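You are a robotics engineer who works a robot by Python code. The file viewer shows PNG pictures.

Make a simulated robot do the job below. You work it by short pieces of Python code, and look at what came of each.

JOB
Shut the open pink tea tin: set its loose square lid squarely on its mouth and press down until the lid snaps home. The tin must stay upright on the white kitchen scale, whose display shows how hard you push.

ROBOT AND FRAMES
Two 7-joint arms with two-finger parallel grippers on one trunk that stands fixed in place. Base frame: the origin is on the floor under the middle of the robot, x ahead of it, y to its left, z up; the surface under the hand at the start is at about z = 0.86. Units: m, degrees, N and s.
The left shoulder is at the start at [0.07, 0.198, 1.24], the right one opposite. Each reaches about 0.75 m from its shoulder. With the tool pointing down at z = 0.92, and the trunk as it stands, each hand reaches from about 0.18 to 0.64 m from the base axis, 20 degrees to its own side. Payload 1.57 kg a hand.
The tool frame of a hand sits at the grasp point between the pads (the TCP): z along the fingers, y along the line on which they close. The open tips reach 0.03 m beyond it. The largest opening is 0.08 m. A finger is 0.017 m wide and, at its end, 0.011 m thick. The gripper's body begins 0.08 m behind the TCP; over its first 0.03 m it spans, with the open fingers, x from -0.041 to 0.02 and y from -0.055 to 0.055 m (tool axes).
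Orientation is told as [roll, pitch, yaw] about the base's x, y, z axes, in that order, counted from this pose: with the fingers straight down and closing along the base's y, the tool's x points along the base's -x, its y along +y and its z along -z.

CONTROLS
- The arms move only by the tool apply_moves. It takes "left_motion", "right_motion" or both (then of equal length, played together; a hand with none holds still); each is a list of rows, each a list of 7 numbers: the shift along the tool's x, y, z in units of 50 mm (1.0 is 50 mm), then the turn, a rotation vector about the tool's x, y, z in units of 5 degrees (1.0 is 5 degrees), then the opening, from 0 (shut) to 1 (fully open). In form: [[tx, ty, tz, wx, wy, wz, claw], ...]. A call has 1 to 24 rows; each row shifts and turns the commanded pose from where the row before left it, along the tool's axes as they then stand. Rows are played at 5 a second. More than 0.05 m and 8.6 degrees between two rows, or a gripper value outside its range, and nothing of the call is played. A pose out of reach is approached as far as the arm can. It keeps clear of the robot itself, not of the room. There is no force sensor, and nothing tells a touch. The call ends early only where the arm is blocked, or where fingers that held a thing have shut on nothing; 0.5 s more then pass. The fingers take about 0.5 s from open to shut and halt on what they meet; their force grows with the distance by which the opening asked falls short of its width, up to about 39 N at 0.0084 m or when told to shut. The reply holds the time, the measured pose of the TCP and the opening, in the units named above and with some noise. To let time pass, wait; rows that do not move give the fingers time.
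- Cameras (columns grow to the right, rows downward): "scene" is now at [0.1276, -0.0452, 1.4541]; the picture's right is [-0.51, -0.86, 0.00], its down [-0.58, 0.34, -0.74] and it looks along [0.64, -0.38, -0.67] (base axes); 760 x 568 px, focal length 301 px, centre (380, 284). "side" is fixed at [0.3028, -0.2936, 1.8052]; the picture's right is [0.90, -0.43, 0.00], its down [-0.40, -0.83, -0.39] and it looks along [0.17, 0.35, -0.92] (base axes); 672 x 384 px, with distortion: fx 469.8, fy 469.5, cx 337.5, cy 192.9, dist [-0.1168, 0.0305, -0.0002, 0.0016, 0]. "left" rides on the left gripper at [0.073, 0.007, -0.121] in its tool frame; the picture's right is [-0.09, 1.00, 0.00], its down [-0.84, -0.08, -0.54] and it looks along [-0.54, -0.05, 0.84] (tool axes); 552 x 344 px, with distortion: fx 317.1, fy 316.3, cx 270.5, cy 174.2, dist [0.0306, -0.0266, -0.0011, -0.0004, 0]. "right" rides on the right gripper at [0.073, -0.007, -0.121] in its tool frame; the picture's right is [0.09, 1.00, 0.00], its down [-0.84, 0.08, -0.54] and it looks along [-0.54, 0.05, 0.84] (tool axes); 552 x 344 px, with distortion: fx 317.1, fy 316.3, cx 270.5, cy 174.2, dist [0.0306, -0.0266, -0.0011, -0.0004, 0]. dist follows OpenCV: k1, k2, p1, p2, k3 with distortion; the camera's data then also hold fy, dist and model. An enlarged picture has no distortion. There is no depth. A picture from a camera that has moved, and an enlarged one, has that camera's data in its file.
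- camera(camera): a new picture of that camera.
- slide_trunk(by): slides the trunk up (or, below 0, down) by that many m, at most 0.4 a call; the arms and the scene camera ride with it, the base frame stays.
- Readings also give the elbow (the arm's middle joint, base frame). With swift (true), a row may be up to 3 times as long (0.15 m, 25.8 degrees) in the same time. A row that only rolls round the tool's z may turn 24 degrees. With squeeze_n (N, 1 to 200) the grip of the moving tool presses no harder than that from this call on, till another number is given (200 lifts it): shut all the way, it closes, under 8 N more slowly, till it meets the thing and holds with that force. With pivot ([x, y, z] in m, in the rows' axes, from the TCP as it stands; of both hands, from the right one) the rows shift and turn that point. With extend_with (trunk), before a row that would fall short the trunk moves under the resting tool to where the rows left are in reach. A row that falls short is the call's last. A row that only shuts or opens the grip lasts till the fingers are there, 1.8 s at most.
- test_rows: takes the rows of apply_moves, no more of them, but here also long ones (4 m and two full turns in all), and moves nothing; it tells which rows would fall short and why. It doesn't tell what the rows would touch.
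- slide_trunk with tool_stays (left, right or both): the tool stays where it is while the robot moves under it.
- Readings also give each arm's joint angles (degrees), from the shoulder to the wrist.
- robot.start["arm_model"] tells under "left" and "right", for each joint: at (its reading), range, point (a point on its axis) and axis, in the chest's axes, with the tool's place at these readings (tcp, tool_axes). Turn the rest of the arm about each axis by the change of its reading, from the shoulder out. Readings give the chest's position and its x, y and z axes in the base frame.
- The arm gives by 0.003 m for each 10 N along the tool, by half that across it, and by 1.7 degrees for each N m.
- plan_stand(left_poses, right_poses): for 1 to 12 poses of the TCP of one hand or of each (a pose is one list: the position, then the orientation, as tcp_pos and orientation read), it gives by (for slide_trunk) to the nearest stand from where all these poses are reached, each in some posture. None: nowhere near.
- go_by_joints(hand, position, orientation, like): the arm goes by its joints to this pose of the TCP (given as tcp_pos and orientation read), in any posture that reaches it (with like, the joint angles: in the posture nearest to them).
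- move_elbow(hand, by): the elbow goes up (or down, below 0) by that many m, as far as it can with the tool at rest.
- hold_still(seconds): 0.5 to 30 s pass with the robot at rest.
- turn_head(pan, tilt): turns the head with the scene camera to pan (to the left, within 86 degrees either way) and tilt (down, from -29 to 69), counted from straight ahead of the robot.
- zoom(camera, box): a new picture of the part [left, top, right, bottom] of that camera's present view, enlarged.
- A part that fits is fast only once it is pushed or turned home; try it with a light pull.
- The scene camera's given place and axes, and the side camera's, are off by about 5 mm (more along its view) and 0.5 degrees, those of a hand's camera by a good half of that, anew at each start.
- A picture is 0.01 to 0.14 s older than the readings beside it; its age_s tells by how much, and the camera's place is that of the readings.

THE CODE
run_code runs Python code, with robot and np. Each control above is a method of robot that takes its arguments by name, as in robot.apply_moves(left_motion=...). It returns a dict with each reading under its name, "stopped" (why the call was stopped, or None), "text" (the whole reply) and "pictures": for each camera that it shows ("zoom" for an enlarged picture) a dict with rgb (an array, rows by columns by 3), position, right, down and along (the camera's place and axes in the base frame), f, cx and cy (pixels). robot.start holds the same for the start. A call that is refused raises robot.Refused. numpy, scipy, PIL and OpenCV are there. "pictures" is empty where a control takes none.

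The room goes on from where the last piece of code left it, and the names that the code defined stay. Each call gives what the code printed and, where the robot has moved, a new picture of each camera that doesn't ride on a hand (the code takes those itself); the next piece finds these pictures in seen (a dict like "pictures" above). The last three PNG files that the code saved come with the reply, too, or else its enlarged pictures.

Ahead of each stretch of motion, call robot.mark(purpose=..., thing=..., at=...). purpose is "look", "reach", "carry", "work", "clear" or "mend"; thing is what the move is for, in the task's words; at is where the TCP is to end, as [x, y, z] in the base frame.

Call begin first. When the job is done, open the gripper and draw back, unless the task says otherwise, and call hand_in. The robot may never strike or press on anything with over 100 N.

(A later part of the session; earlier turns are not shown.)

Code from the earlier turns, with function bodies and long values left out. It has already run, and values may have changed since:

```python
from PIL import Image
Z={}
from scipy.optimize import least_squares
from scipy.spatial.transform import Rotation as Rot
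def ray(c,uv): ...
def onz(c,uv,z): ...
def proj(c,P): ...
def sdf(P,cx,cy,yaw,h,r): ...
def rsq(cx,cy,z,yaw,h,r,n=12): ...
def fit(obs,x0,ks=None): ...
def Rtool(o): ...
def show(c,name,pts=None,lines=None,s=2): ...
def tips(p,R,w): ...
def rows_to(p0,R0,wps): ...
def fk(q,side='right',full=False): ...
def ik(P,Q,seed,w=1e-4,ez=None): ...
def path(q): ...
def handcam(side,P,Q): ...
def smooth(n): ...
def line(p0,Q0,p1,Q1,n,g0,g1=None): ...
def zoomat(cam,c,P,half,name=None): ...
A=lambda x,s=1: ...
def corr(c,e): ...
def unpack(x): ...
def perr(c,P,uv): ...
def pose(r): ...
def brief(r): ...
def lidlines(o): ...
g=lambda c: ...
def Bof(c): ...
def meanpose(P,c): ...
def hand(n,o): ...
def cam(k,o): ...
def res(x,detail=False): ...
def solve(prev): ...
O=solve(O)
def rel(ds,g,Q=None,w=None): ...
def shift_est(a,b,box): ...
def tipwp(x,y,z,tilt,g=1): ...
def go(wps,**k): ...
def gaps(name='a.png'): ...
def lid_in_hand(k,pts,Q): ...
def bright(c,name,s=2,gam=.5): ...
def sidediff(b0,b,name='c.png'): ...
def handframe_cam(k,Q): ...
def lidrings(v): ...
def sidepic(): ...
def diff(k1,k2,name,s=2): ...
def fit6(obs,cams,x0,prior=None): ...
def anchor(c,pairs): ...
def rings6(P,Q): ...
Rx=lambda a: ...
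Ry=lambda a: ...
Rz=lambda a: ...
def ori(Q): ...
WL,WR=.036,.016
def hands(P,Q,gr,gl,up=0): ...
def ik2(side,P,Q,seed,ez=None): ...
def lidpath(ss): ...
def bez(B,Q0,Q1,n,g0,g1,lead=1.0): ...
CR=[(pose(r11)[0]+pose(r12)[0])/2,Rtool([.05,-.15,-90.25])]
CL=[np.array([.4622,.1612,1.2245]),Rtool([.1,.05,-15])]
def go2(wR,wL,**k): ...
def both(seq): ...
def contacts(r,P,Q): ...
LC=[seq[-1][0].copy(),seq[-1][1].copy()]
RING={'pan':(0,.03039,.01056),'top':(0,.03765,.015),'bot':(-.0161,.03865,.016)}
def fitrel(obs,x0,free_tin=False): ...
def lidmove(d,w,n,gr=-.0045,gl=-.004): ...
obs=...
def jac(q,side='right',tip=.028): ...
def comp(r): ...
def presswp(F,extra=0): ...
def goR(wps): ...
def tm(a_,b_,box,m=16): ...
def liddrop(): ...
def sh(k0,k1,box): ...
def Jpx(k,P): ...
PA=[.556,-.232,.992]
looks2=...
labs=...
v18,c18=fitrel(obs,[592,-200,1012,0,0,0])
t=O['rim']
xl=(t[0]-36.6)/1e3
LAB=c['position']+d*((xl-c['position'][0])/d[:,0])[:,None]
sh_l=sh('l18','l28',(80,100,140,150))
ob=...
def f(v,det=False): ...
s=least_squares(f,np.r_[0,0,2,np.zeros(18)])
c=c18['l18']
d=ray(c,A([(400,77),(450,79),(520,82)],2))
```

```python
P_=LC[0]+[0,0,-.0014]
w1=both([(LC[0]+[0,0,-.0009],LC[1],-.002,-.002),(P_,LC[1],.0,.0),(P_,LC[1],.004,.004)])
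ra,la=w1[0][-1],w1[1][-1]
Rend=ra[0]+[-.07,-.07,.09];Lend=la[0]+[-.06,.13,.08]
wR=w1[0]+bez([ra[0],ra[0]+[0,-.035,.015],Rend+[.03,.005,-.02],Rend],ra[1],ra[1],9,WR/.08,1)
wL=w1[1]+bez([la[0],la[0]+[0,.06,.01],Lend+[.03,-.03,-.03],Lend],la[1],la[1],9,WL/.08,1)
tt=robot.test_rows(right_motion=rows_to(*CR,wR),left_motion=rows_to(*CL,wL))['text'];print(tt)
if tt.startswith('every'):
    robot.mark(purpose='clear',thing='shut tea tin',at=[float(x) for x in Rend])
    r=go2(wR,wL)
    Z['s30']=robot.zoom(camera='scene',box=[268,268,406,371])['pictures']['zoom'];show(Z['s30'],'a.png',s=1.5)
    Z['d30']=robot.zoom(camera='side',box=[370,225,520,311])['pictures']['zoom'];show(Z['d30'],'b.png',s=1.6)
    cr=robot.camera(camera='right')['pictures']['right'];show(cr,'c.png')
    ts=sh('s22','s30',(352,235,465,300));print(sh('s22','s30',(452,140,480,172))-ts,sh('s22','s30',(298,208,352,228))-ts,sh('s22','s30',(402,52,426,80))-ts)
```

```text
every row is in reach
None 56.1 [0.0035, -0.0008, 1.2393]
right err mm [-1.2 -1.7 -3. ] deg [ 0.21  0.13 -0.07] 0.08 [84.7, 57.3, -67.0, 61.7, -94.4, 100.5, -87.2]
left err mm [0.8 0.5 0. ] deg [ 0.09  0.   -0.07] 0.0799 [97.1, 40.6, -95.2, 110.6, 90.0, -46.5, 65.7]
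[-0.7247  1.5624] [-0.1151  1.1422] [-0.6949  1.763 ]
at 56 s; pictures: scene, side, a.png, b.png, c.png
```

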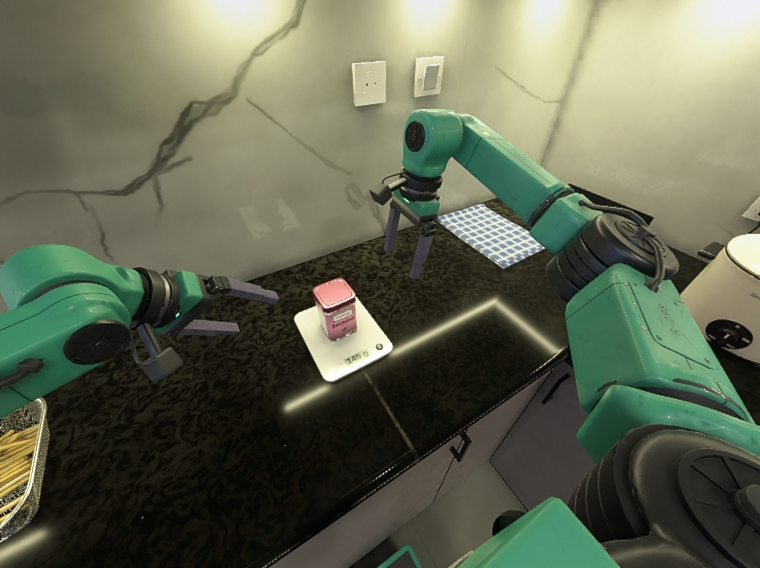

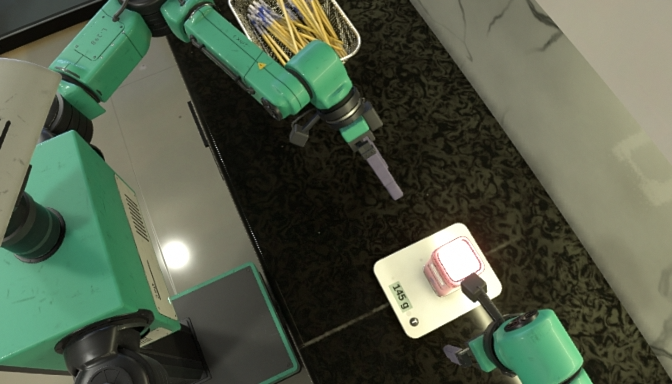

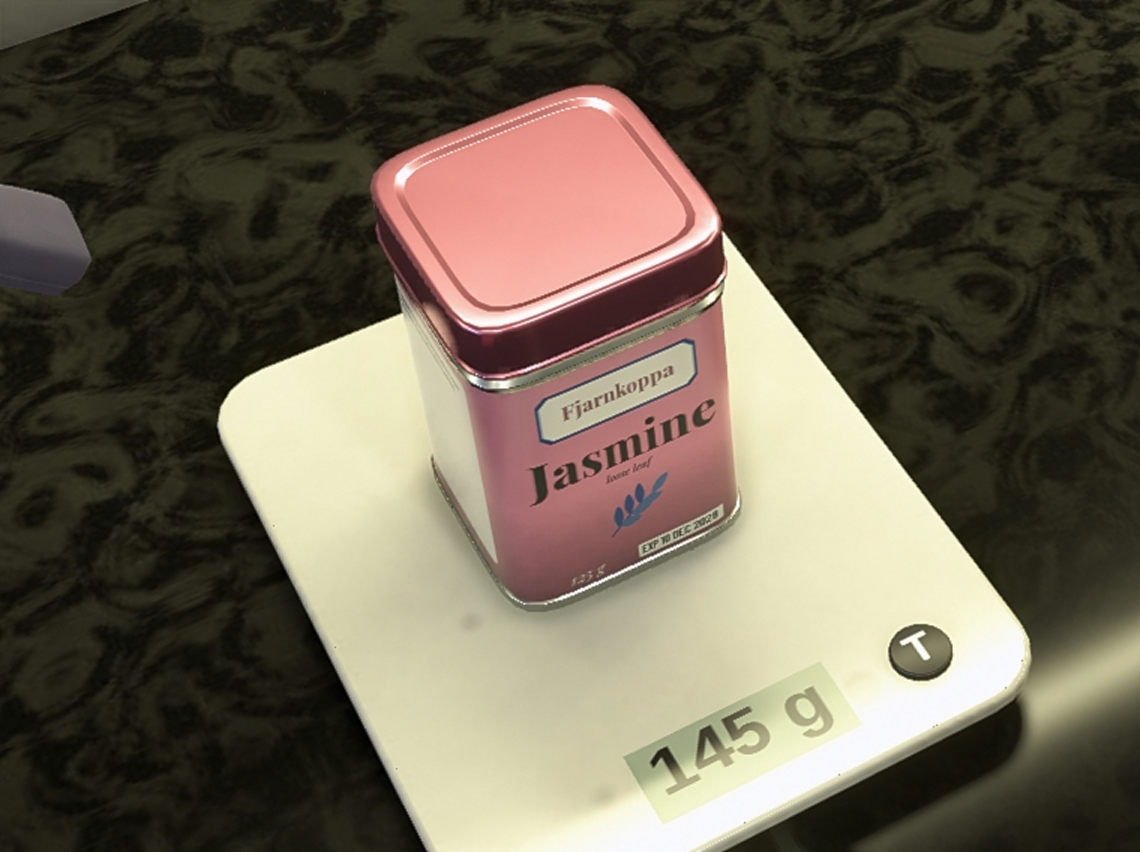

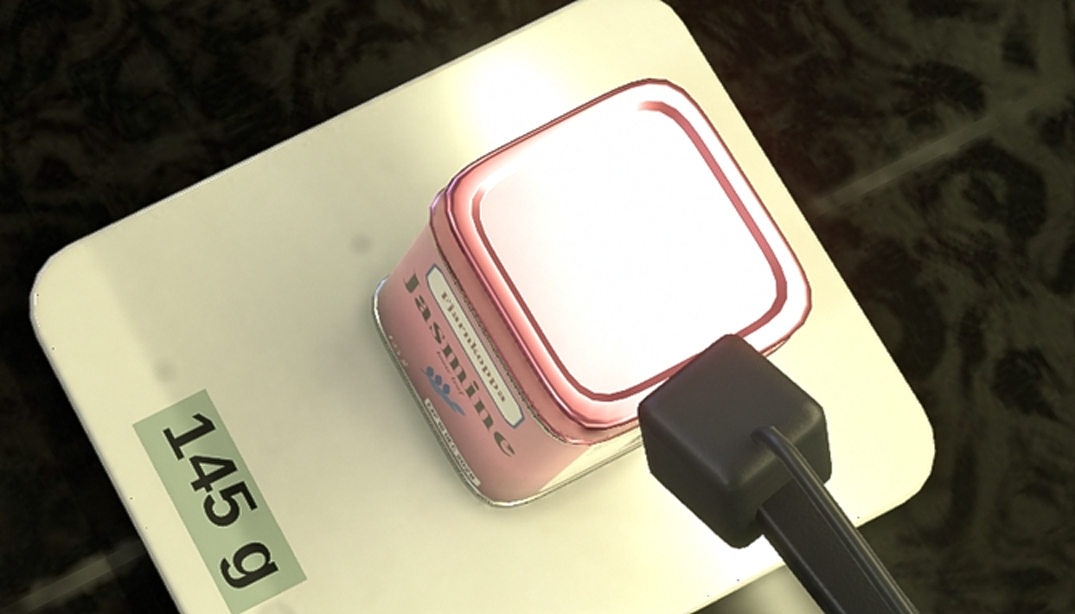

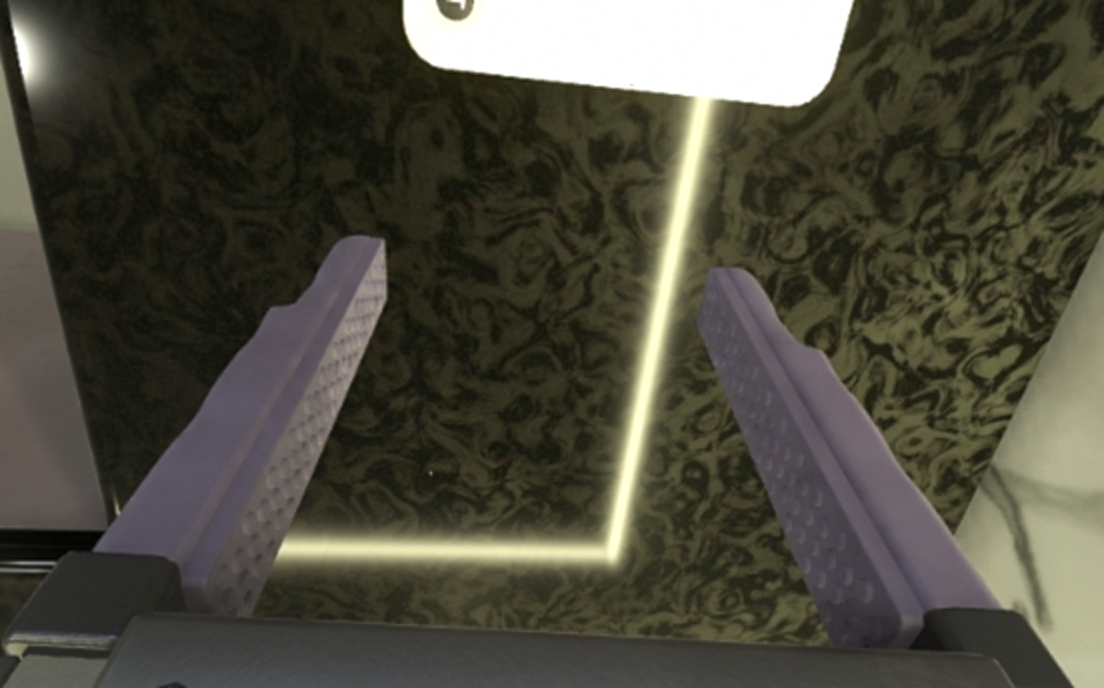

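Request:
hand_in()

```text
Handed in.
```

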